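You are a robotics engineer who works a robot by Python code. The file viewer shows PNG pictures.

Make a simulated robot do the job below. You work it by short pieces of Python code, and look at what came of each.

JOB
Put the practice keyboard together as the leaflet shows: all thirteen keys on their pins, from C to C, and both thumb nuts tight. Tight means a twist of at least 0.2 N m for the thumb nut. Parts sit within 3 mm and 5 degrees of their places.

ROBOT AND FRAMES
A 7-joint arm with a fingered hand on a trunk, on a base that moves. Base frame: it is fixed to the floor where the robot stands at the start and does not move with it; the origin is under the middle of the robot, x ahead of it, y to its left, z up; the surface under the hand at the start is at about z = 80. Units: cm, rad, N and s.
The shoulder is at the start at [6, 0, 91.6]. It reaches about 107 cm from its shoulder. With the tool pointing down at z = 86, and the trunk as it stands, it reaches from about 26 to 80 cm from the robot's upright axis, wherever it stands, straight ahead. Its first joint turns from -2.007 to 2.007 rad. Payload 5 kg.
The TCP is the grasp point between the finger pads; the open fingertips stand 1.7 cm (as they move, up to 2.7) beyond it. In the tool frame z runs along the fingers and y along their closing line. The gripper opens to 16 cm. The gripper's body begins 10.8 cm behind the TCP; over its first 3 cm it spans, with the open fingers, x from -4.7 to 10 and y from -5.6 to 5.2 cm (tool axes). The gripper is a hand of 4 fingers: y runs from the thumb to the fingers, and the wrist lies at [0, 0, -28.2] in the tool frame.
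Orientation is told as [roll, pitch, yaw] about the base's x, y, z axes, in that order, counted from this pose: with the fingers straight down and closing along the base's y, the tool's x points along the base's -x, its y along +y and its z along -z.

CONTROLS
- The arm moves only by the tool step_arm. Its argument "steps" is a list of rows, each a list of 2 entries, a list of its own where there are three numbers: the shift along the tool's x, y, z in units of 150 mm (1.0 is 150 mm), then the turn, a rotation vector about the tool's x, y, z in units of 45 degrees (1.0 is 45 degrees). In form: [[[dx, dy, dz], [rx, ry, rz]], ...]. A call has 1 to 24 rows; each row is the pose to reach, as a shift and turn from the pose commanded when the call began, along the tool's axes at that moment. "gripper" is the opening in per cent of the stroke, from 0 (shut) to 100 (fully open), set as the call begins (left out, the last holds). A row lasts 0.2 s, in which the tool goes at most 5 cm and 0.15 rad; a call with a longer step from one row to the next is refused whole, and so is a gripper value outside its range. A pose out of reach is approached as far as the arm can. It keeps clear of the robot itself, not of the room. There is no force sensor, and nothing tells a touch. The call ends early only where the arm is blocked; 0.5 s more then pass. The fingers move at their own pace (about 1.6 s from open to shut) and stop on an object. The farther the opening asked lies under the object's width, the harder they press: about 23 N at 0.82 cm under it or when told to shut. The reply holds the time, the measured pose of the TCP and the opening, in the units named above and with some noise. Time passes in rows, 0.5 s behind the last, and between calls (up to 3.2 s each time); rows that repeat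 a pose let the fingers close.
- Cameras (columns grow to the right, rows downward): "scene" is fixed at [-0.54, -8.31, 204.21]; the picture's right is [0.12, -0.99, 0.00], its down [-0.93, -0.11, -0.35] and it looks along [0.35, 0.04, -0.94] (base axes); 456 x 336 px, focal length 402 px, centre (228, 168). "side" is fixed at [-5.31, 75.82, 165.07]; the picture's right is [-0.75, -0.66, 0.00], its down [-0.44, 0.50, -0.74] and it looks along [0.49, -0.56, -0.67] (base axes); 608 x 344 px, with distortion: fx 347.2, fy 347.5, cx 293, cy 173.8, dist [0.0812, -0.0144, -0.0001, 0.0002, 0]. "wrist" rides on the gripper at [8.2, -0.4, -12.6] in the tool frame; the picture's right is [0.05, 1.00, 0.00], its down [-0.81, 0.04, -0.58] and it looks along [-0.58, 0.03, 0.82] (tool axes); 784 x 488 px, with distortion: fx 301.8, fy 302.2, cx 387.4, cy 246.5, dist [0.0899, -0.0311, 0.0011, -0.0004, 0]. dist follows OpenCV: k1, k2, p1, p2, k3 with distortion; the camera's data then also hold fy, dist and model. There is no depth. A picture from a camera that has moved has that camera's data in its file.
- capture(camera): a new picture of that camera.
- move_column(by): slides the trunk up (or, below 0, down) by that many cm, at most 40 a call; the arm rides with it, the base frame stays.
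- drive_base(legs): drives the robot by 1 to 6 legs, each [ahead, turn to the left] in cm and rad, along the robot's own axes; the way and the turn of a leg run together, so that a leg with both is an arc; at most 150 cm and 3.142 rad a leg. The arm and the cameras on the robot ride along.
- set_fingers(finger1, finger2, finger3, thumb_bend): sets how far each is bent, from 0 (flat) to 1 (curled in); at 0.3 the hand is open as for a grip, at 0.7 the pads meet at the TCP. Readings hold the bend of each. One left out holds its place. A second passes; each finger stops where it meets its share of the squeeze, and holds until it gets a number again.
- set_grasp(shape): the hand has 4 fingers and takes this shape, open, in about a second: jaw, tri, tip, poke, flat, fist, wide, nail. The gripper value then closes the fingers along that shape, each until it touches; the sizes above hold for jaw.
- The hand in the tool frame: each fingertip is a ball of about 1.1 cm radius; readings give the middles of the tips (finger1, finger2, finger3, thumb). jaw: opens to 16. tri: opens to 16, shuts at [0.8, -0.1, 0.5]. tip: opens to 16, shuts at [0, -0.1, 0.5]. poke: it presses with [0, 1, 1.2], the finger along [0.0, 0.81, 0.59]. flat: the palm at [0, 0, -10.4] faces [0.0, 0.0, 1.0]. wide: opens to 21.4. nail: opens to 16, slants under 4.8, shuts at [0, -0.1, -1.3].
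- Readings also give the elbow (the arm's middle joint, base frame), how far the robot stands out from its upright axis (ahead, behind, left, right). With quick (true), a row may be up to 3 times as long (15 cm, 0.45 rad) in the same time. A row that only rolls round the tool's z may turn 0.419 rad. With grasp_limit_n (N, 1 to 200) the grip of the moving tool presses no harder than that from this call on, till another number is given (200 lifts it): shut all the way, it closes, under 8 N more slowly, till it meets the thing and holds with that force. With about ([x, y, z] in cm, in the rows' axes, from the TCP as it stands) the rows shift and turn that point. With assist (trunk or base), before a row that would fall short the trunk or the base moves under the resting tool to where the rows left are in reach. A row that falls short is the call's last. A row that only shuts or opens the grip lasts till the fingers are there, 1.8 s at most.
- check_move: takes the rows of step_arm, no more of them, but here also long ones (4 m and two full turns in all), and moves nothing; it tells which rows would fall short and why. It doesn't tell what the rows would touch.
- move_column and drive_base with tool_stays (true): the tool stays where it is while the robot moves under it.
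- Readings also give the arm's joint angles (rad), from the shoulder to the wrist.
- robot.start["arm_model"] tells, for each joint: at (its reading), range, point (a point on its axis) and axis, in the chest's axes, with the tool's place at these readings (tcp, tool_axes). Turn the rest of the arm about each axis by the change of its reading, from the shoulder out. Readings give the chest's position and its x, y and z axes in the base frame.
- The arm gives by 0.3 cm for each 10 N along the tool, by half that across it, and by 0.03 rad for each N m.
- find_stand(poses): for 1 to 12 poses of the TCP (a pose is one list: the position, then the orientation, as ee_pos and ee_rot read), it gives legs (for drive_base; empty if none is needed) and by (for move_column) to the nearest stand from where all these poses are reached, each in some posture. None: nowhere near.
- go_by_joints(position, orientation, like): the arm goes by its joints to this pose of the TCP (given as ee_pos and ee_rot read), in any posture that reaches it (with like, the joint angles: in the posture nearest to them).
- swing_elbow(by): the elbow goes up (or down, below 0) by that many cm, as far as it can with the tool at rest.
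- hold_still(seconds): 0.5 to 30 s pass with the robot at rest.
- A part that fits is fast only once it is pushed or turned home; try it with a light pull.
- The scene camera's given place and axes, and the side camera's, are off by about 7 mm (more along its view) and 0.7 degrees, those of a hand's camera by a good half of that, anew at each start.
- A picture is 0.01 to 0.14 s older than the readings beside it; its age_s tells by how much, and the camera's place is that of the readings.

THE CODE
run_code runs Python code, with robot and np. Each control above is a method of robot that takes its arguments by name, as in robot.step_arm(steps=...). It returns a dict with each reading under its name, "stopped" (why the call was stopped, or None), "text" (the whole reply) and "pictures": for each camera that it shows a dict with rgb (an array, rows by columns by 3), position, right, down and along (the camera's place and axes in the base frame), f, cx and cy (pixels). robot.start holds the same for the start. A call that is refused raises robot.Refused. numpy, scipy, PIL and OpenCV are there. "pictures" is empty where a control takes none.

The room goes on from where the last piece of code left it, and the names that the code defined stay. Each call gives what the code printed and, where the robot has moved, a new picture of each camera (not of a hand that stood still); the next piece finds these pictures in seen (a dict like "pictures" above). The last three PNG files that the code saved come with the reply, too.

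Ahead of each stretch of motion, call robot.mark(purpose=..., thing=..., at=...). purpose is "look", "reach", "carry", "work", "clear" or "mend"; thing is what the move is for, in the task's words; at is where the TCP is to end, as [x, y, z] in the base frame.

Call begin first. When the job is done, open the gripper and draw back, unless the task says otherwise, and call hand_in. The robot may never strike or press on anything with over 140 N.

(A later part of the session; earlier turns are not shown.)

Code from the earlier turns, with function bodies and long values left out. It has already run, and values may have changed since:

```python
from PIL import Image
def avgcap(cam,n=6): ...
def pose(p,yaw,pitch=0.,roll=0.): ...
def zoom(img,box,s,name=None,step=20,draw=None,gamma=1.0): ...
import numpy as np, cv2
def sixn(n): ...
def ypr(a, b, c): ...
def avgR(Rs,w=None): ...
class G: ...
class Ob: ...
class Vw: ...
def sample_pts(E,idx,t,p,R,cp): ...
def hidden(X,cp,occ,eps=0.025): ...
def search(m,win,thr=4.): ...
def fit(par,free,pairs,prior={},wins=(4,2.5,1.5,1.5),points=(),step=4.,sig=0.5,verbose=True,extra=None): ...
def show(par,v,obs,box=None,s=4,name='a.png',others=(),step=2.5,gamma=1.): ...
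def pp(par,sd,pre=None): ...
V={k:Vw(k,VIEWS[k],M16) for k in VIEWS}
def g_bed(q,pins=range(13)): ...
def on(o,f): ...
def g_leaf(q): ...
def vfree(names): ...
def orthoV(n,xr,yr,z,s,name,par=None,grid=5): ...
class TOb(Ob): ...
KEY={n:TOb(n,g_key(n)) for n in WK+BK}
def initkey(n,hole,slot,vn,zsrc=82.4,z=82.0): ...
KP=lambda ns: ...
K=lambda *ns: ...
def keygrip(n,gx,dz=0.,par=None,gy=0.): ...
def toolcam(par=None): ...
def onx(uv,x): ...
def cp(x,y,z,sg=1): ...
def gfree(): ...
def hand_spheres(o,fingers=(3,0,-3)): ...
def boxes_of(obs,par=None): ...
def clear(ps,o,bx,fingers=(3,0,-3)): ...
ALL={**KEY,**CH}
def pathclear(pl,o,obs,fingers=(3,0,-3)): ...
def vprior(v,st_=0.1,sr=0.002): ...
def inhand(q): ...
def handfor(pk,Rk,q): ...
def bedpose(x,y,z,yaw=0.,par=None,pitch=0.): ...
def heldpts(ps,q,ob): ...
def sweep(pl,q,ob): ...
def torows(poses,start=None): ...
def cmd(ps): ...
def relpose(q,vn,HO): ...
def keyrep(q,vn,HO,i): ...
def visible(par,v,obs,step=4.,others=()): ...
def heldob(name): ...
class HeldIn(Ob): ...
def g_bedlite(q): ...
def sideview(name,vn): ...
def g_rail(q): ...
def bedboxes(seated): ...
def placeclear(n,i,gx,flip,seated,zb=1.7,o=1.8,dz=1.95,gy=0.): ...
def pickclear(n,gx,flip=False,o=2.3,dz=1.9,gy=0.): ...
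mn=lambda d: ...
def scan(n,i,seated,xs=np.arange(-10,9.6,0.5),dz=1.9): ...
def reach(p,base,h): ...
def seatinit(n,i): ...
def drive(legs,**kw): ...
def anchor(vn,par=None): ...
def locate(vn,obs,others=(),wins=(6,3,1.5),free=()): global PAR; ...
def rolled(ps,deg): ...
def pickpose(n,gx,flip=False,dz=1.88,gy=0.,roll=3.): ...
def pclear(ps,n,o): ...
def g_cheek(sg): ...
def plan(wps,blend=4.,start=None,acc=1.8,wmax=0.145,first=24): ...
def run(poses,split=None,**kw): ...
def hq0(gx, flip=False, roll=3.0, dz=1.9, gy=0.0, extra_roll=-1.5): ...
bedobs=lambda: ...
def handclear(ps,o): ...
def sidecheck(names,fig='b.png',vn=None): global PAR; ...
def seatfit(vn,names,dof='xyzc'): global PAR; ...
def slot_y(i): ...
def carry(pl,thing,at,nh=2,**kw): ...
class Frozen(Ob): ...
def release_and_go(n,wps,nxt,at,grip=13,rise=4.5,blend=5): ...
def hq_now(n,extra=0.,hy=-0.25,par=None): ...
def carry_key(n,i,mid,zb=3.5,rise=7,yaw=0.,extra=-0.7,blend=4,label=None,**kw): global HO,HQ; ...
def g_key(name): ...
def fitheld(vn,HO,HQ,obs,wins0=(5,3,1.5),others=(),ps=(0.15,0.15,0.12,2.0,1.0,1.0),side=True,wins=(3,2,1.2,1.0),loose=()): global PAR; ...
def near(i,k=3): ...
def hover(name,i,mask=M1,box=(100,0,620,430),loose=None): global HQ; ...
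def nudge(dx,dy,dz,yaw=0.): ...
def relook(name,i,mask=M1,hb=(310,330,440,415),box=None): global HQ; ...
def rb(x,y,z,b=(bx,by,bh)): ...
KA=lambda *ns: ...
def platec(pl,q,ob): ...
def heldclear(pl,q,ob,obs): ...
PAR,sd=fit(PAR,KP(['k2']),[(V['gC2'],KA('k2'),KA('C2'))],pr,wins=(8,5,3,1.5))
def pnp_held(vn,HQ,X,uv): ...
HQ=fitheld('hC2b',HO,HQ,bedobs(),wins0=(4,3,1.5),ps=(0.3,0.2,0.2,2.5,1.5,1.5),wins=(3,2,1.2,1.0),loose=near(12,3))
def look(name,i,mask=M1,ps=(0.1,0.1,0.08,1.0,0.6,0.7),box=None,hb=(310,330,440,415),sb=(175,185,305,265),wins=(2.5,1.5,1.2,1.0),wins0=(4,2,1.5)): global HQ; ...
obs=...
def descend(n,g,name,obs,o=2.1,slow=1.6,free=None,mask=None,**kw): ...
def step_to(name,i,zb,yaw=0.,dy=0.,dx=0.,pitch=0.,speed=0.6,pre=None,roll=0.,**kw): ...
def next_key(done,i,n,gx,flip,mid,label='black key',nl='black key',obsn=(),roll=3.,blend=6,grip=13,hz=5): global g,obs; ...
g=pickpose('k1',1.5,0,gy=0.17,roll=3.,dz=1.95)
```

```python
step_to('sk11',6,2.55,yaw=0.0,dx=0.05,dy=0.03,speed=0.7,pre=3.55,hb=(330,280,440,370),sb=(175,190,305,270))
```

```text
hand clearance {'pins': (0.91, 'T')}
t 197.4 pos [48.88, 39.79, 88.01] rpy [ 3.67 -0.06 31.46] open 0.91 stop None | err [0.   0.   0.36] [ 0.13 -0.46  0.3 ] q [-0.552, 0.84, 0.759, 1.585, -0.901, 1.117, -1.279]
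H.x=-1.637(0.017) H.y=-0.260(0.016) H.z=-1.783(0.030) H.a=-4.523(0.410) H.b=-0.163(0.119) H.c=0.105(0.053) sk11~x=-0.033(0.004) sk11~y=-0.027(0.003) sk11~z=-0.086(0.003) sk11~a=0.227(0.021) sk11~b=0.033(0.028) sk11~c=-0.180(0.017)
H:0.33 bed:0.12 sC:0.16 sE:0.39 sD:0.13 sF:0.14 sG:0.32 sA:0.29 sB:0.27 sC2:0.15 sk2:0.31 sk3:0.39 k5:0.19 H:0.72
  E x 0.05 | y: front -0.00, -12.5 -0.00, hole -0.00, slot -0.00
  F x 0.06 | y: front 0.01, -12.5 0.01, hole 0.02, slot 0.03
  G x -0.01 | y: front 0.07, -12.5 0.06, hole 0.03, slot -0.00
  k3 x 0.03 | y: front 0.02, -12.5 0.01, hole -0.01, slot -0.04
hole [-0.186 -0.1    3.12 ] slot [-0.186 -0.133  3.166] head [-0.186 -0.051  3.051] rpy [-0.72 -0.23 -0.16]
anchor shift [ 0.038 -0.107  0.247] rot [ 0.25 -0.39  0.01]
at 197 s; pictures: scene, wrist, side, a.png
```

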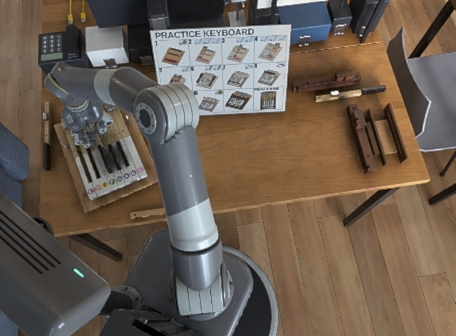

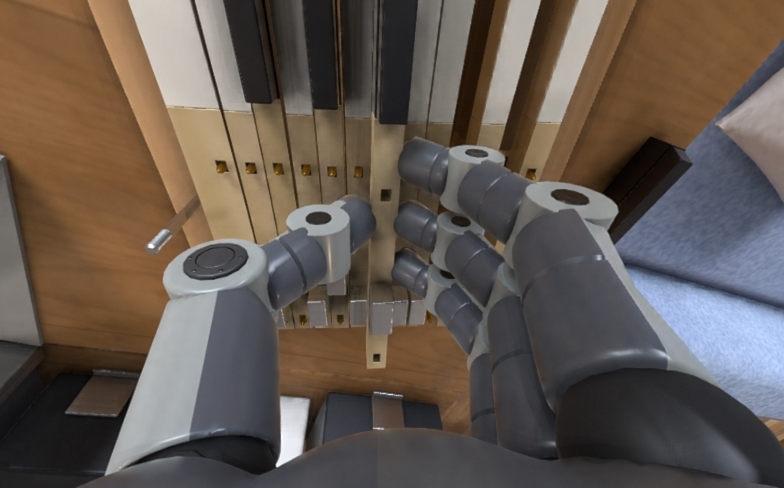

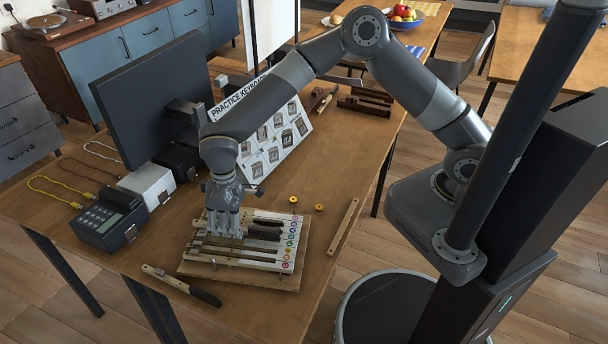

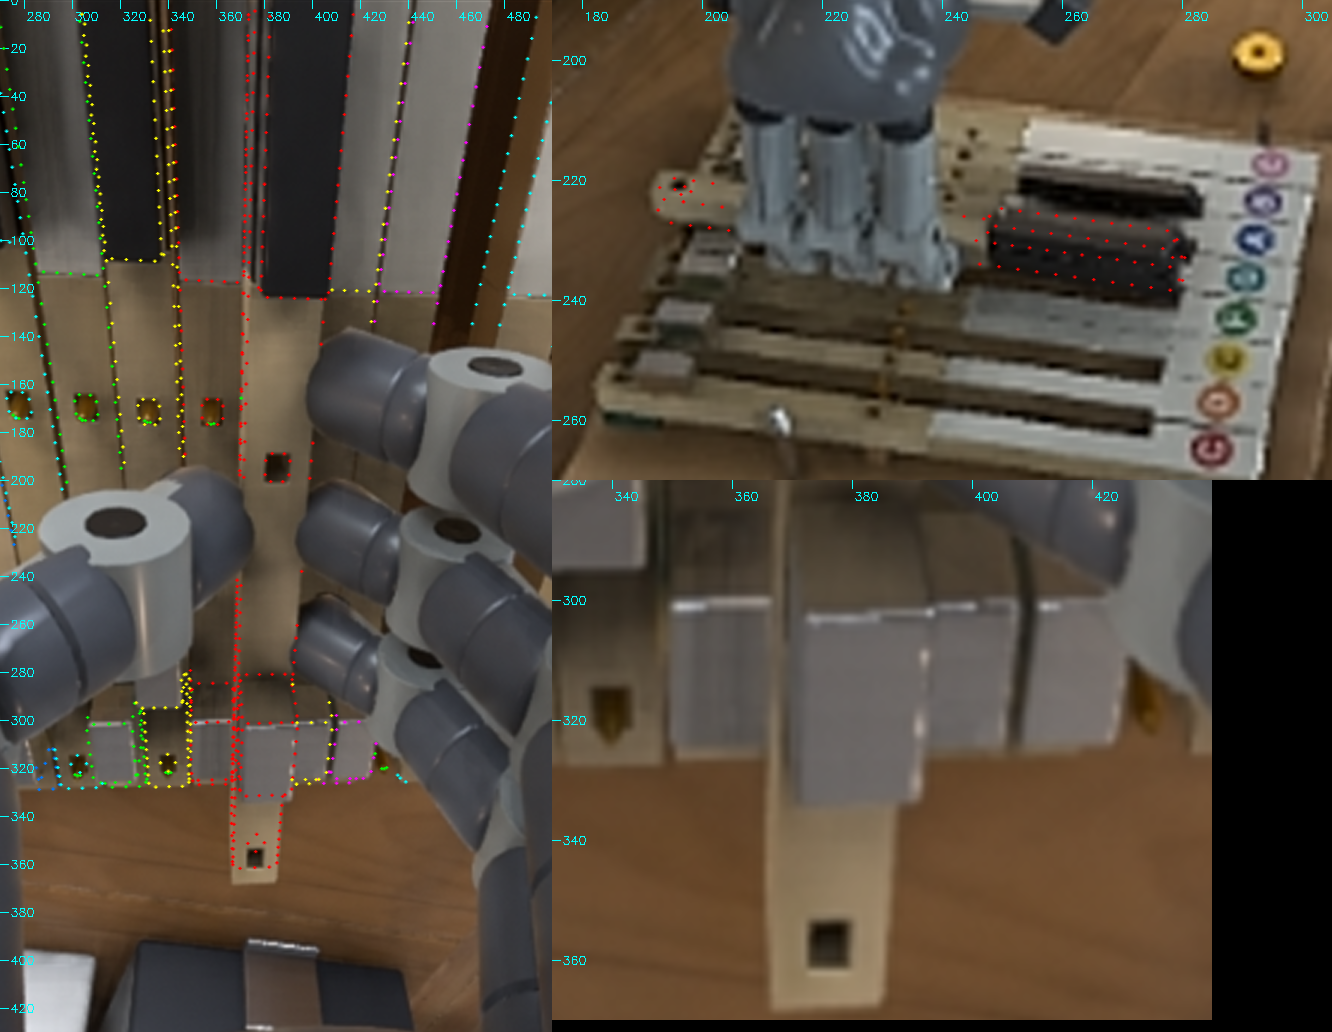

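```python
HQ['H.b']=np.radians(-2.5);HQ['H.z']=-1.95;HQ['H.x']=-1.5
look('sk11b',6,ps=(0.25,0.1,0.3,1.5,2.5,0.7),hb=(330,280,440,375),sb=(175,190,305,270),wins=(5,3,2,1.2,1.0))
```

```text
H.x=-1.340(0.015) H.y=-0.271(0.017) H.z=-2.142(0.027) H.a=-5.102(0.507) H.b=-3.725(0.105) H.c=0.027(0.042) sk11b~x=-0.035(0.004) sk11b~y=-0.026(0.003) sk11b~z=-0.086(0.003) sk11b~a=0.221(0.021) sk11b~b=0.025(0.028) sk11b~c=-0.182(0.017)
H:0.25 bed:0.13 sC:0.16 sE:0.38 sD:0.13 sF:0.11 sG:0.19 sA:0.31 sB:0.27 sC2:0.17 sk2:0.33 sk3:0.37 k5:0.27 H:0.66
  E x 0.05 | y: front -0.00, -12.5 -0.00, hole -0.00, slot -0.00
  F x 0.05 | y: front 0.01, -12.5 0.02, hole 0.02, slot 0.02
  G x -0.01 | y: front 0.13, -12.5 0.10, hole 0.03, slot -0.04
  k3 x 0.03 | y: front 0.16, -12.5 0.13, hole 0.05, slot -0.03
hole [ 0.111 -0.086  2.761] slot [ 0.085 -0.183  3.528] head [0.149 0.059 1.608] rpy [-1.3  -3.78 -0.48]
anchor shift [-0.002  0.001 -0.   ] rot [-0.01 -0.01 -0.  ]
at 197 s; pictures: a.png
```

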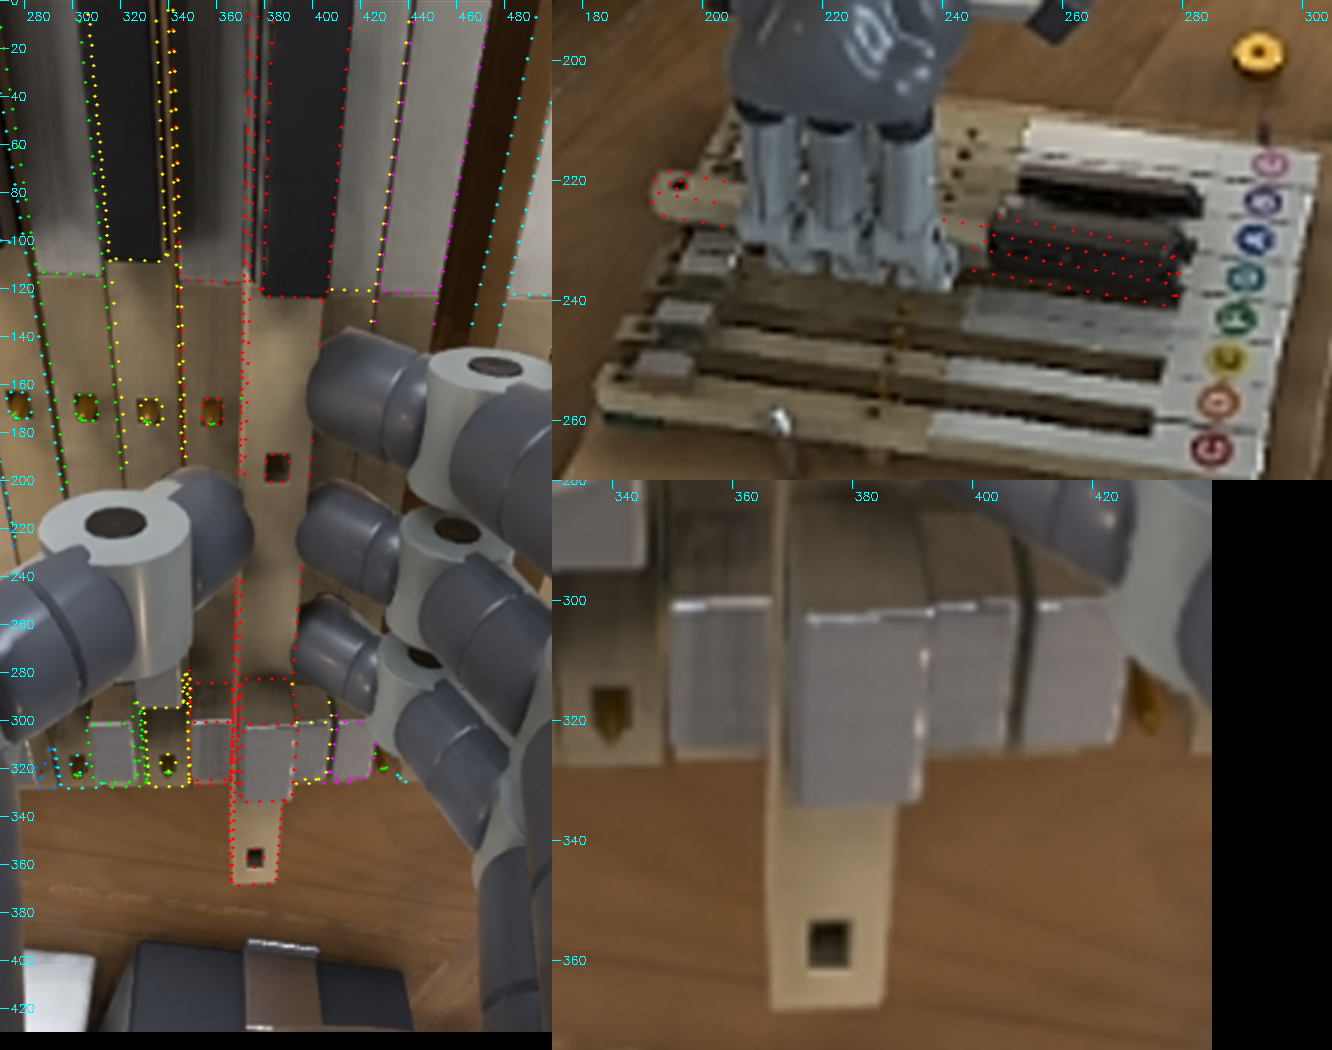

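```python
robot.mark(purpose='mend',thing='black key',at=list(map(float,handfor(*bedpose(0,slot_y(6),3.7,0),HQ)[0])))
HQ['H.a']=np.radians(-4.4)
step_to('sk12',6,3.75,yaw=0.0,dx=0.05,dy=0.04,speed=0.7,pitch=-0.3,ps=(0.2,0.1,0.2,1.5,2.5,0.7),wins=(5,3,2,1.2,1.0),hb=(330,280,440,375),sb=(175,190,305,270))
```

```text
hand clearance {}
t 198.2 pos [48.88, 39.87, 88.54] rpy [ 4.35  4.07 31.4 ] open 0.91 stop None | err [-0.03  0.06 -0.26] [-0.39  0.53 -0.29] q [-0.562, 0.871, 0.761, 1.506, -0.885, 1.236, -1.368]
H.x=-1.036(0.020) H.y=-0.289(0.018) H.z=-2.579(0.032) H.a=-6.514(0.491) H.b=-6.075(0.127) H.c=-0.403(0.061) sk12~x=-0.046(0.004) sk12~y=-0.002(0.003) sk12~z=-0.132(0.003) sk12~a=0.000(0.021) sk12~b=0.069(0.026) sk12~c=0.016(0.017)
H:0.48 bed:0.11 sC:0.16 sE:0.25 sD:0.12 sF:0.11 sG:0.18 sA:0.37 sB:0.28 sC2:0.22 sk2:0.23 sk3:0.41 k5:0.18 H:0.56
  E x 0.05 | y: front 0.00, -12.5 0.00, hole -0.01, slot -0.01
  F x 0.05 | y: front 0.01, -12.5 0.01, hole 0.02, slot 0.02
  G x -0.02 | y: front 0.04, -12.5 0.04, hole 0.03, slot 0.03
  k3 x 0.05 | y: front 0.04, -12.5 0.03, hole -0.02, slot -0.06
hole [0.314 0.066 3.015] slot [ 0.306 -0.123  3.417] head [0.327 0.35  2.411] rpy [-2.18 -1.98 -0.93]
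anchor shift [ 0.011  0.012 -0.294] rot [-0.36  0.52 -0.32]
at 198 s; pictures: scene, wrist, side, a.png
```

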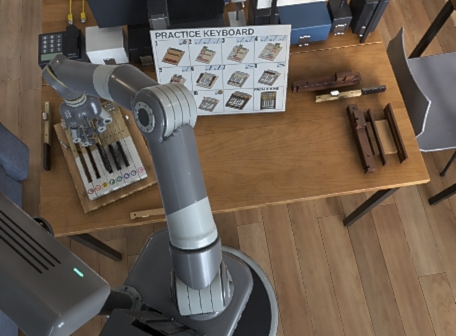

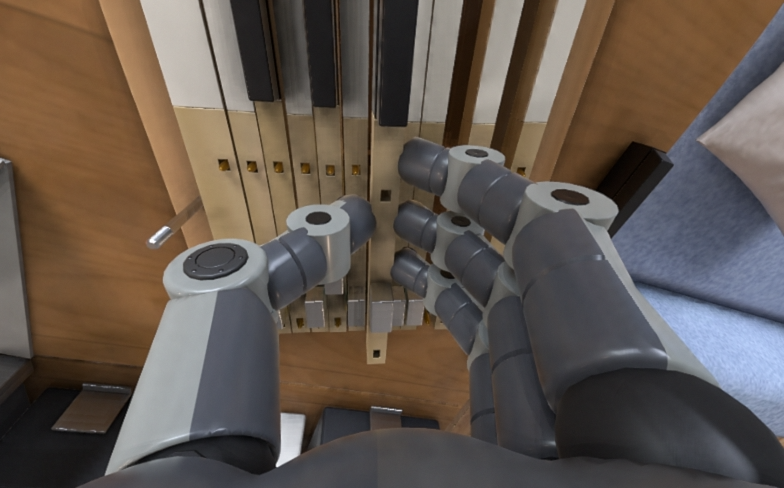

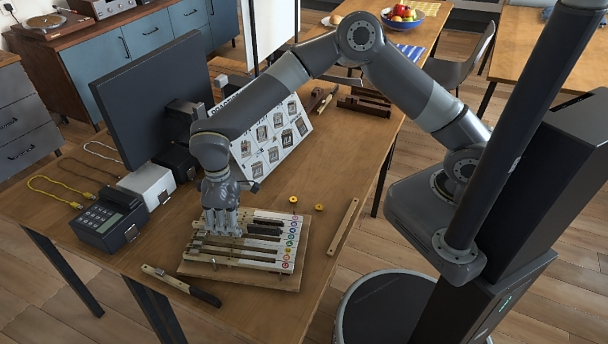

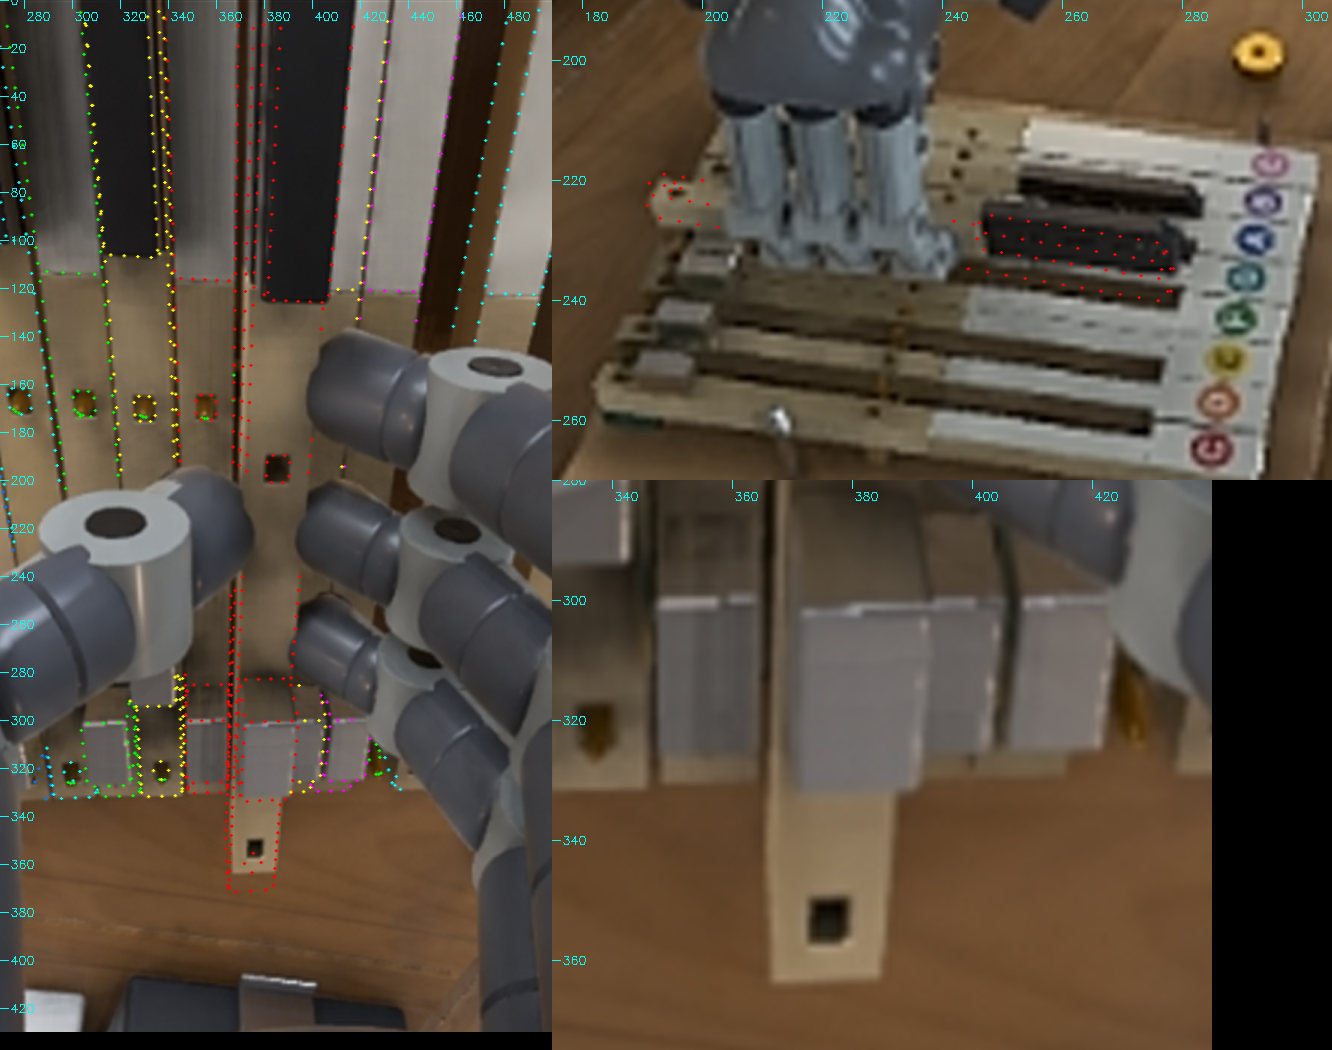

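```python
HQ.update({'H.x':-1.38,'H.y':-0.265,'H.z':-2.12,'H.a':np.radians(-4.4),'H.b':np.radians(-1.9),'H.c':np.radians(0.15)})
look('sk12b',6,ps=(0.1,0.1,0.1,1.0,0.7,0.7),hb=(330,280,440,375),sb=(175,190,305,270),wins=(2,1.5,1.2,1.0))
```

```text
H.x=-1.361(0.015) H.y=-0.298(0.011) H.z=-2.156(0.026) H.a=-6.043(0.327) H.b=-2.098(0.100) H.c=-0.049(0.037) sk12b~x=-0.045(0.004) sk12b~y=-0.002(0.003) sk12b~z=-0.132(0.003) sk12b~a=0.004(0.021) sk12b~b=0.068(0.026) sk12b~c=0.021(0.017)
H:0.31 bed:0.11 sC:0.14 sE:0.25 sD:0.11 sF:0.11 sG:0.21 sA:0.39 sB:0.29 sC2:0.21 sk2:0.23 sk3:0.40 k5:0.21 H:0.49
  E x 0.05 | y: front 0.00, -12.5 -0.00, hole -0.01, slot -0.01
  F x 0.05 | y: front 0.01, -12.5 0.01, hole 0.02, slot 0.02
  G x -0.03 | y: front 0.03, -12.5 0.03, hole 0.03, slot 0.04
  k3 x 0.06 | y: front 0.04, -12.5 0.02, hole -0.02, slot -0.07
hole [0.019 0.025 3.458] slot [ 0.013 -0.03   3.061] head [0.03  0.108 4.056] rpy [-1.68  1.96 -0.27]
anchor shift [ 0. -0.  0.] rot [ 0. -0.  0.]
at 198 s; pictures: a.png
```

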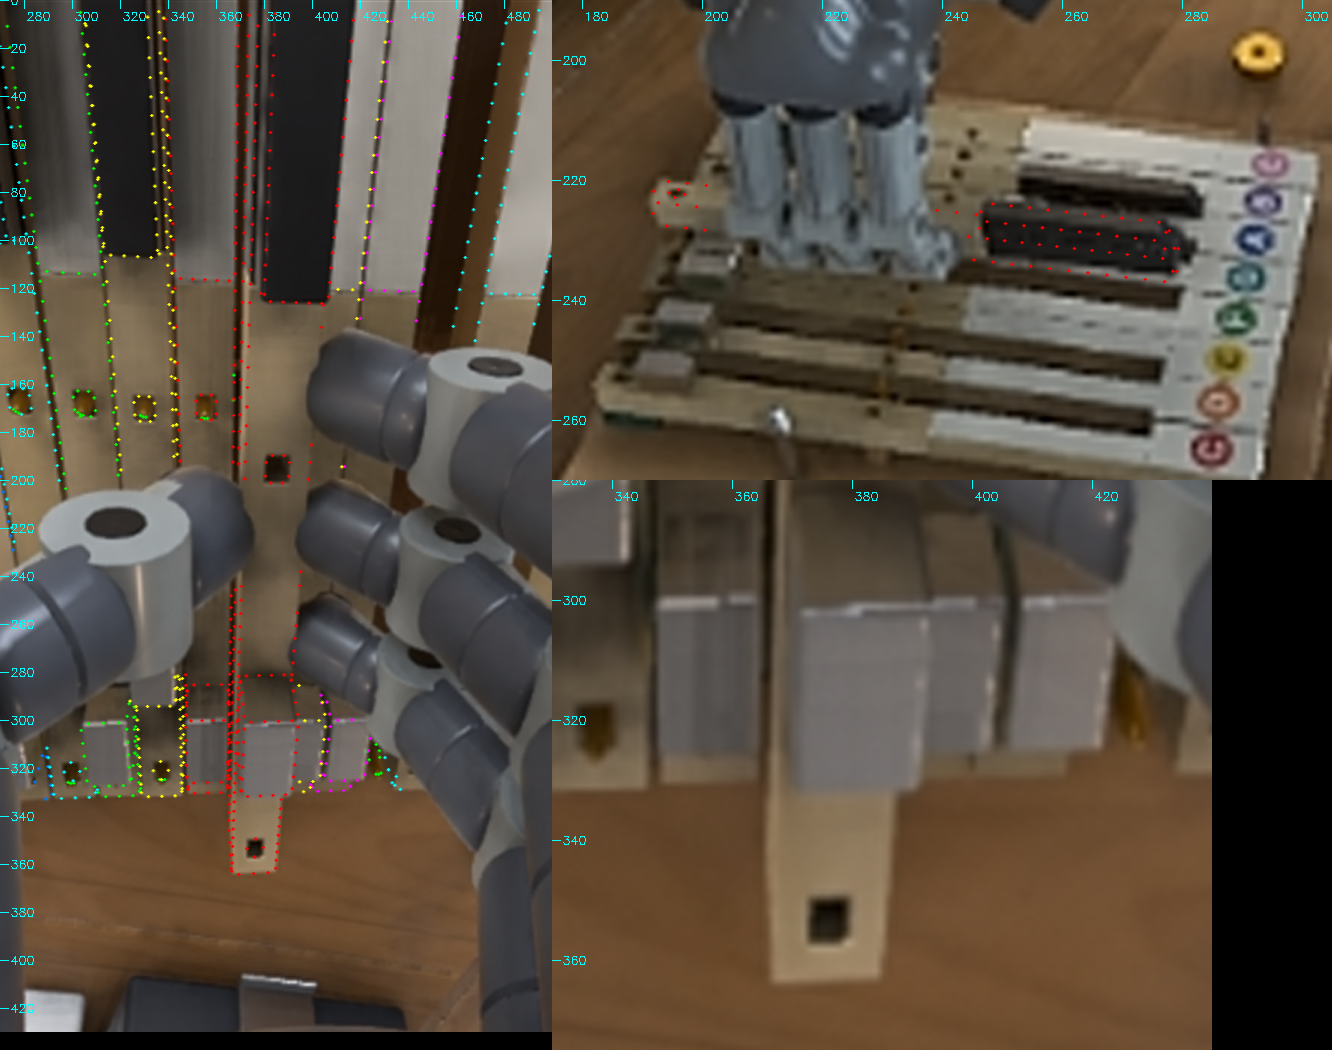

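```python
robot.mark(purpose='carry',thing='black key',at=list(map(float,handfor(*bedpose(0,slot_y(6),1.7,0),HQ)[0])))
step_to('sk13',6,2.6,yaw=0.0,dx=0.07,dy=0.03,speed=0.6,pitch=0.3,roll=-0.8,ps=(0.1,0.1,0.1,1.0,0.9,0.7),wins=(2.5,1.5,1.2,1.0),hb=(330,280,440,375),sb=(175,190,305,270))
```

```text
hand clearance {'pins': (0.94, 'T')}
t 199.0 pos [48.93, 39.9, 87.82] rpy [ 5.39  2.52 31.91] open 0.91 stop None | err [0.01 0.1  0.13] [0.04 0.19 0.24] q [-0.545, 0.871, 0.77, 1.539, -0.88, 1.173, -1.351]
H.x=-1.349(0.016) H.y=-0.316(0.017) H.z=-2.172(0.028) H.a=-6.585(0.467) H.b=-2.197(0.107) H.c=-0.029(0.040) sk13~x=0.030(0.004) sk13~y=-0.102(0.003) sk13~z=0.007(0.003) sk13~a=-0.035(0.020) sk13~b=0.053(0.024) sk13~c=-0.048(0.017)
H:0.37 bed:0.11 sC:0.17 sE:0.25 sD:0.14 sF:0.14 sG:0.19 sA:0.28 sB:0.28 sC2:0.20 sk2:0.27 sk3:0.41 k5:0.21 H:0.51
  E x 0.04 | y: front -0.01, -12.5 -0.00, hole -0.00, slot -0.00
  F x 0.04 | y: front 0.01, -12.5 0.01, hole 0.01, slot 0.02
  G x -0.03 | y: front 0.03, -12.5 0.03, hole 0.04, slot 0.05
  k3 x 0.05 | y: front 0.04, -12.5 0.02, hole -0.03, slot -0.07
hole [ 0.078 -0.019  2.742] slot [0.078 0.037 2.663] head [ 0.079 -0.104  2.861] rpy [-1.3   0.39  0.28]
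anchor shift [ 0.017 -0.021  0.156] rot [-0.07  0.18  0.27]
at 199 s; pictures: scene, wrist, side, a.png
```

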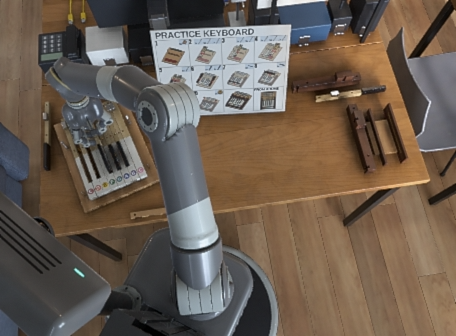

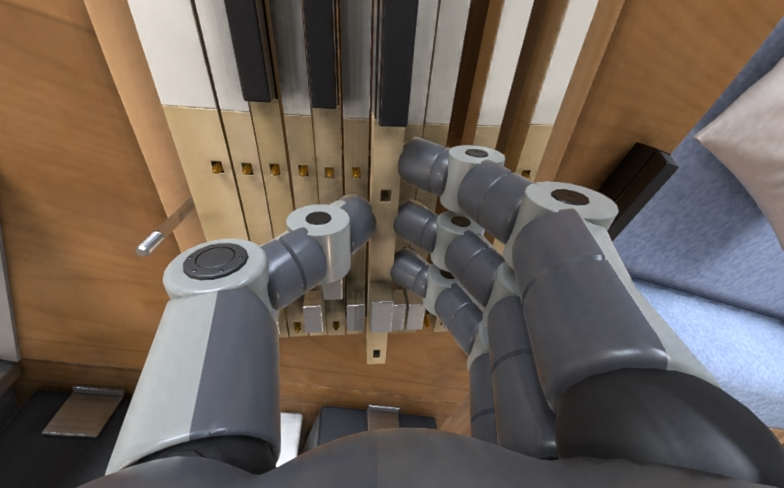

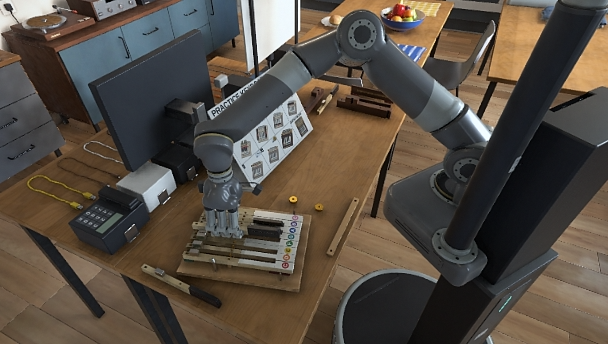

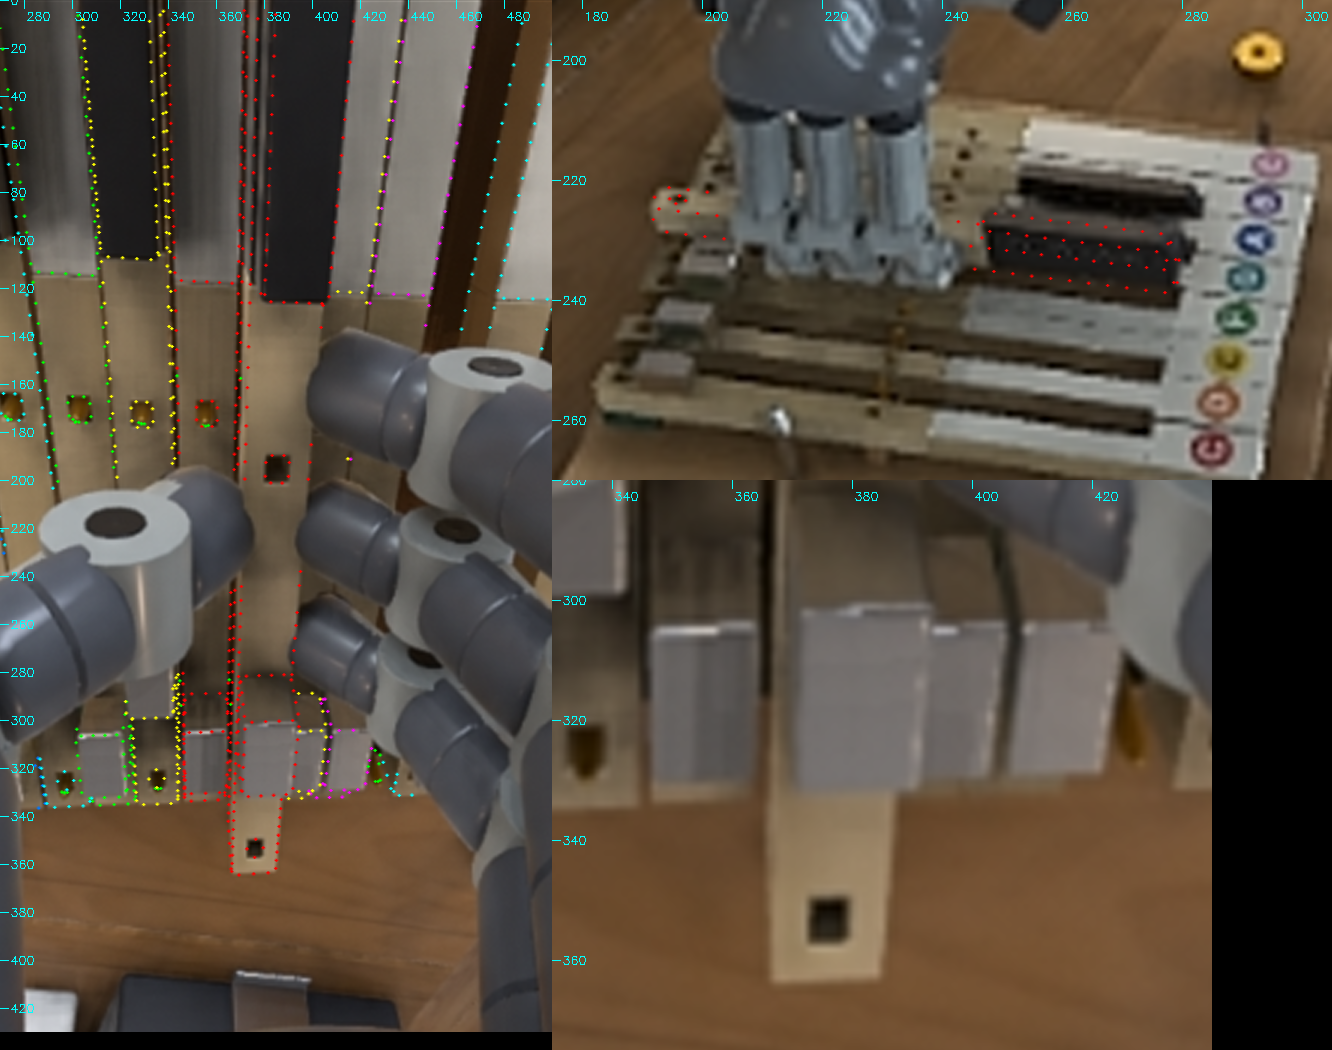

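```python
step_to('sk14',6,1.6,yaw=0.1,dx=0.08,dy=0.01,speed=0.5,pitch=0.3,roll=-1.3,pre=2.5,ps=(0.1,0.1,0.1,1.0,0.9,0.7),wins=(2.5,1.5,1.2,1.0),hb=(330,280,440,375),sb=(175,190,305,270))
```

```text
hand clearance {'pins': (0.3, 'T'), 'E': (0.33, '3'), 'F': (0.29, '3'), 'G': (0.09, 'T'), 'k3': (0.17, 'T')}
t 199.9 pos [48.88, 39.77, 86.8] rpy [ 5.1   2.01 31.91] open 0.91 stop None | err [-0.05 -0.03  0.09] [ 0.09 -0.51  0.16] q [-0.55, 0.883, 0.759, 1.546, -0.887, 1.145, -1.33]
H.x=-1.349(0.016) H.y=-0.297(0.014) H.z=-2.175(0.029) H.a=-6.278(0.392) H.b=-2.233(0.107) H.c=-0.138(0.039) sk14~x=0.007(0.003) sk14~y=-0.014(0.002) sk14~z=-0.067(0.003) sk14~a=-0.046(0.019) sk14~b=0.116(0.025) sk14~c=0.027(0.016)
H:0.34 bed:0.13 sC:0.17 sE:0.30 sD:0.16 sF:0.21 sG:0.35 sA:0.33 sB:0.23 sC2:0.23 sk2:0.30 sk3:0.36 k5:0.29 H:0.40
  E x 0.04 | y: front -0.01, -12.5 -0.01, hole -0.00, slot 0.00
  F x 0.04 | y: front 0.01, -12.5 0.01, hole 0.02, slot 0.03
  G x -0.02 | y: front 0.08, -12.5 0.08, hole 0.06, slot 0.04
  k3 x 0.05 | y: front 0.04, -12.5 0.02, hole -0.02, slot -0.06
hole [ 0.154 -0.027  1.684] slot [0.154 0.004 1.688] head [ 0.154 -0.073  1.677] rpy [-1.23 -0.02  0.15]
anchor shift [ 0.076 -0.005  0.092] rot [-0.04 -0.37  0.16]
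at 200 s; pictures: scene, wrist, side, a.png
```

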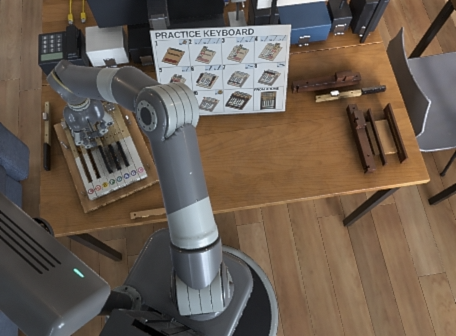

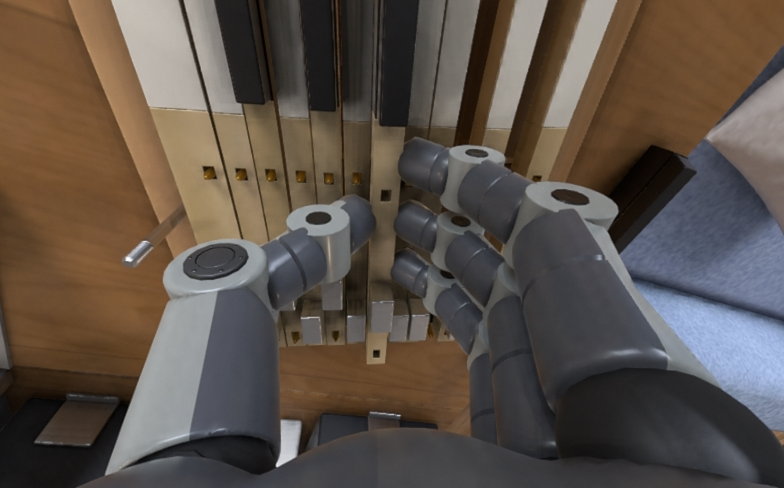

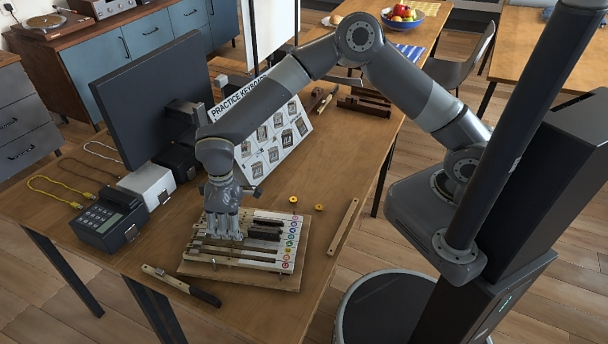

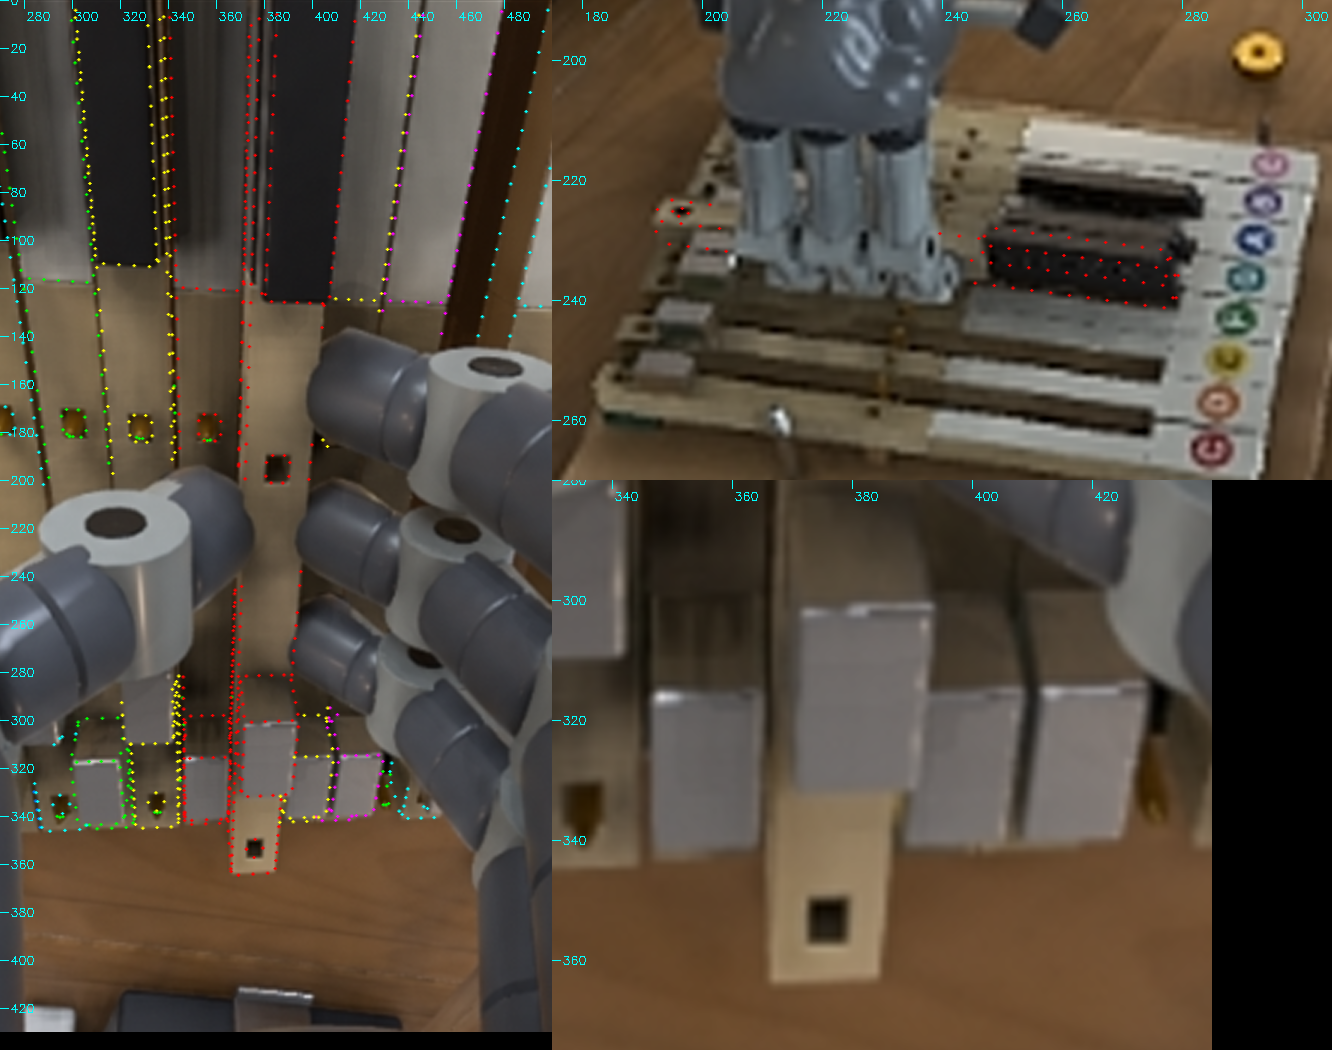

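```python
pK,RK=KEY['k4'].T(PAR)
for n in('k4','cL','cR'):
    p,R=ALL[n].T(PAR);B=ALL[n].geo(PAR)[1]
    for b in B:
        c=np.array([[b[i],b[j],b[k]] for i in(0,3) for j in(1,4) for k in(2,5)])@R.T+p;L=(c-pK)@RK;print(n,np.round(L.min(0),2),np.round(L.max(0),2))
bx=boxes_of(KA('cL','cR','k4'))
for flip in(0,1):
  for gx in(-6,-5,-4.5,-4,-3,-2.5,-2,9,10):
    best=None
    for roll in(3,0,-3,-6):
        for o,gy in((1.9,0.25),(1.9,0.3),(2.2,0.45)):
            s=-1 if flip else 1
            g=pickpose('k4',gx,flip,gy=s*gy if not flip else s*(-gy+0.2),roll=roll,dz=2.0);c=clear(g,o,bx)
            print(flip,gx,roll,o,gy,c) if (o,gy)==(1.9,0.3) and flip==0 and roll in(3,-3) else None
```

```text
k4 [-3.25 -0.64  0.  ] [12.77  0.64  1.76]
k4 [-12.34  -0.64   0.  ] [-3.25  0.64  1.76]
k4 [-12.04  -0.51   1.76] [-3.34  0.51  2.88]
k4 [ 5.3  -0.6   1.76] [7.68 0.6  3.32]
cL [-0.49 -6.81  0.  ] [19.97 -4.72  3.77]
cL [19.23 -6.69  0.  ] [19.97 -3.93  3.77]
cL [ 2.9  -6.79  0.  ] [18.32 -3.94  3.77]
cL [-4.24 -6.83  0.  ] [18.32 -3.94  3.35]
cL [-0.49 -6.81  0.  ] [ 5.05 -4.81  5.75]
cL [ 2.9  -6.79  0.  ] [ 5.05 -4.01  5.75]
cL [-0.49 -6.81  0.  ] [ 2.01 -4.03  5.75]
cR [0.4  8.86 0.  ] [ 2.72 29.34  3.77]
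cR [ 0.74 28.56  0.  ] [ 3.52 29.34  3.77]
cR [ 0.46 12.24  0.  ] [ 3.49 27.69  3.77]
cR [0.34 5.09 0.  ] [ 3.49 27.69  3.35]
cR [0.4  8.86 0.  ] [ 2.47 14.42  5.75]
cR [ 0.46 12.24  0.  ] [ 3.26 14.42  5.75]
cR [0.4  8.84 0.  ] [ 3.21 11.37  5.75]
0 -6 3 1.9 0.3 {'cL': (0.62, 'T'), 'k4': (-0.02, 'T')}
0 -6 -3 1.9 0.3 {'cL': (0.85, 'T'), 'k4': (0.03, 'T')}
0 -5 3 1.9 0.3 {'cL': (-0.15, 'T'), 'k4': (-0.02, 'T')}
0 -5 -3 1.9 0.3 {'cL': (0.18, 'T'), 'k4': (0.03, 'T')}
0 -4.5 3 1.9 0.3 {'cL': (-0.37, 'T'), 'cR': (0.9, '3'), 'k4': (-0.02, 'T')}
0 -4.5 -3 1.9 0.3 {'cL': (-0.0, 'T'), 'cR': (0.74, '3'), 'k4': (0.03, 'T')}
0 -4 3 1.9 0.3 {'cL': (-0.41, 'T'), 'cR': (0.47, '3'), 'k4': (-0.02, 'T')}
0 -4 -3 1.9 0.3 {'cL': (-0.03, 'T'), 'cR': (0.27, '3'), 'k4': (0.03, 'T')}
0 -3 3 1.9 0.3 {'cL': (-0.41, 'T'), 'cR': (-0.15, '3'), 'k4': (-0.02, 'T')}
0 -3 -3 1.9 0.3 {'cL': (-0.03, 'T'), 'cR': (-0.49, '3'), 'k4': (0.03, 'T')}
0 -2.5 3 1.9 0.3 {'cL': (-0.41, 'T'), 'cR': (-0.21, '3'), 'k4': (-0.02, 'T')}
0 -2.5 -3 1.9 0.3 {'cL': (-0.03, 'T'), 'cR': (-0.57, '3'), 'k4': (0.03, 'T')}
0 -2 3 1.9 0.3 {'cL': (-0.41, 'T'), 'cR': (-0.22, '3'), 'k4': (-0.02, 'T')}
0 -2 -3 1.9 0.3 {'cL': (-0.04, 'T'), 'cR': (-0.58, '3'), 'k4': (0.03, 'T')}
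0 9 3 1.9 0.3 {'cL': (-0.78, 'T'), 'k4': (-0.02, 'T')}
0 9 -3 1.9 0.3 {'cL': (-0.33, 'T'), 'k4': (0.03, 'T')}
0 10 3 1.9 0.3 {'cL': (-0.79, 'T'), 'k4': (-0.02, 'T')}
0 10 -3 1.9 0.3 {'cL': (-0.33, 'T'), 'k4': (0.03, 'T')}
at 200 s; pictures: none, as the robot has not moved
```

```python
def gam(a,g_=0.6): return (255*(np.clip(a,0,255)/255.)**g_).astype(np.uint8)
Image.fromarray(gam(zoom(V['pC'].img,(0,0,784,488),1.7,None))).save('a.png')
Image.fromarray(gam(zoom(V['hC1'].img,(0,0,784,488),1.7,None))).save('b.png')
a=gam(zoom(avgcap('side',6)['rgb'],(300,70,405,135),12,None));b=gam(zoom(avgcap('scene',6)['rgb'],(305,80,432,185),9.9,None))
W=max(a.shape[1],b.shape[1]);pw=lambda x:np.pad(x,((0,0),(0,W-x.shape[1]),(0,0)))
Image.fromarray(np.vstack([pw(a),pw(b)])).save('c.png')
```

```text
at 200 s; pictures: a.png, b.png, c.png
```

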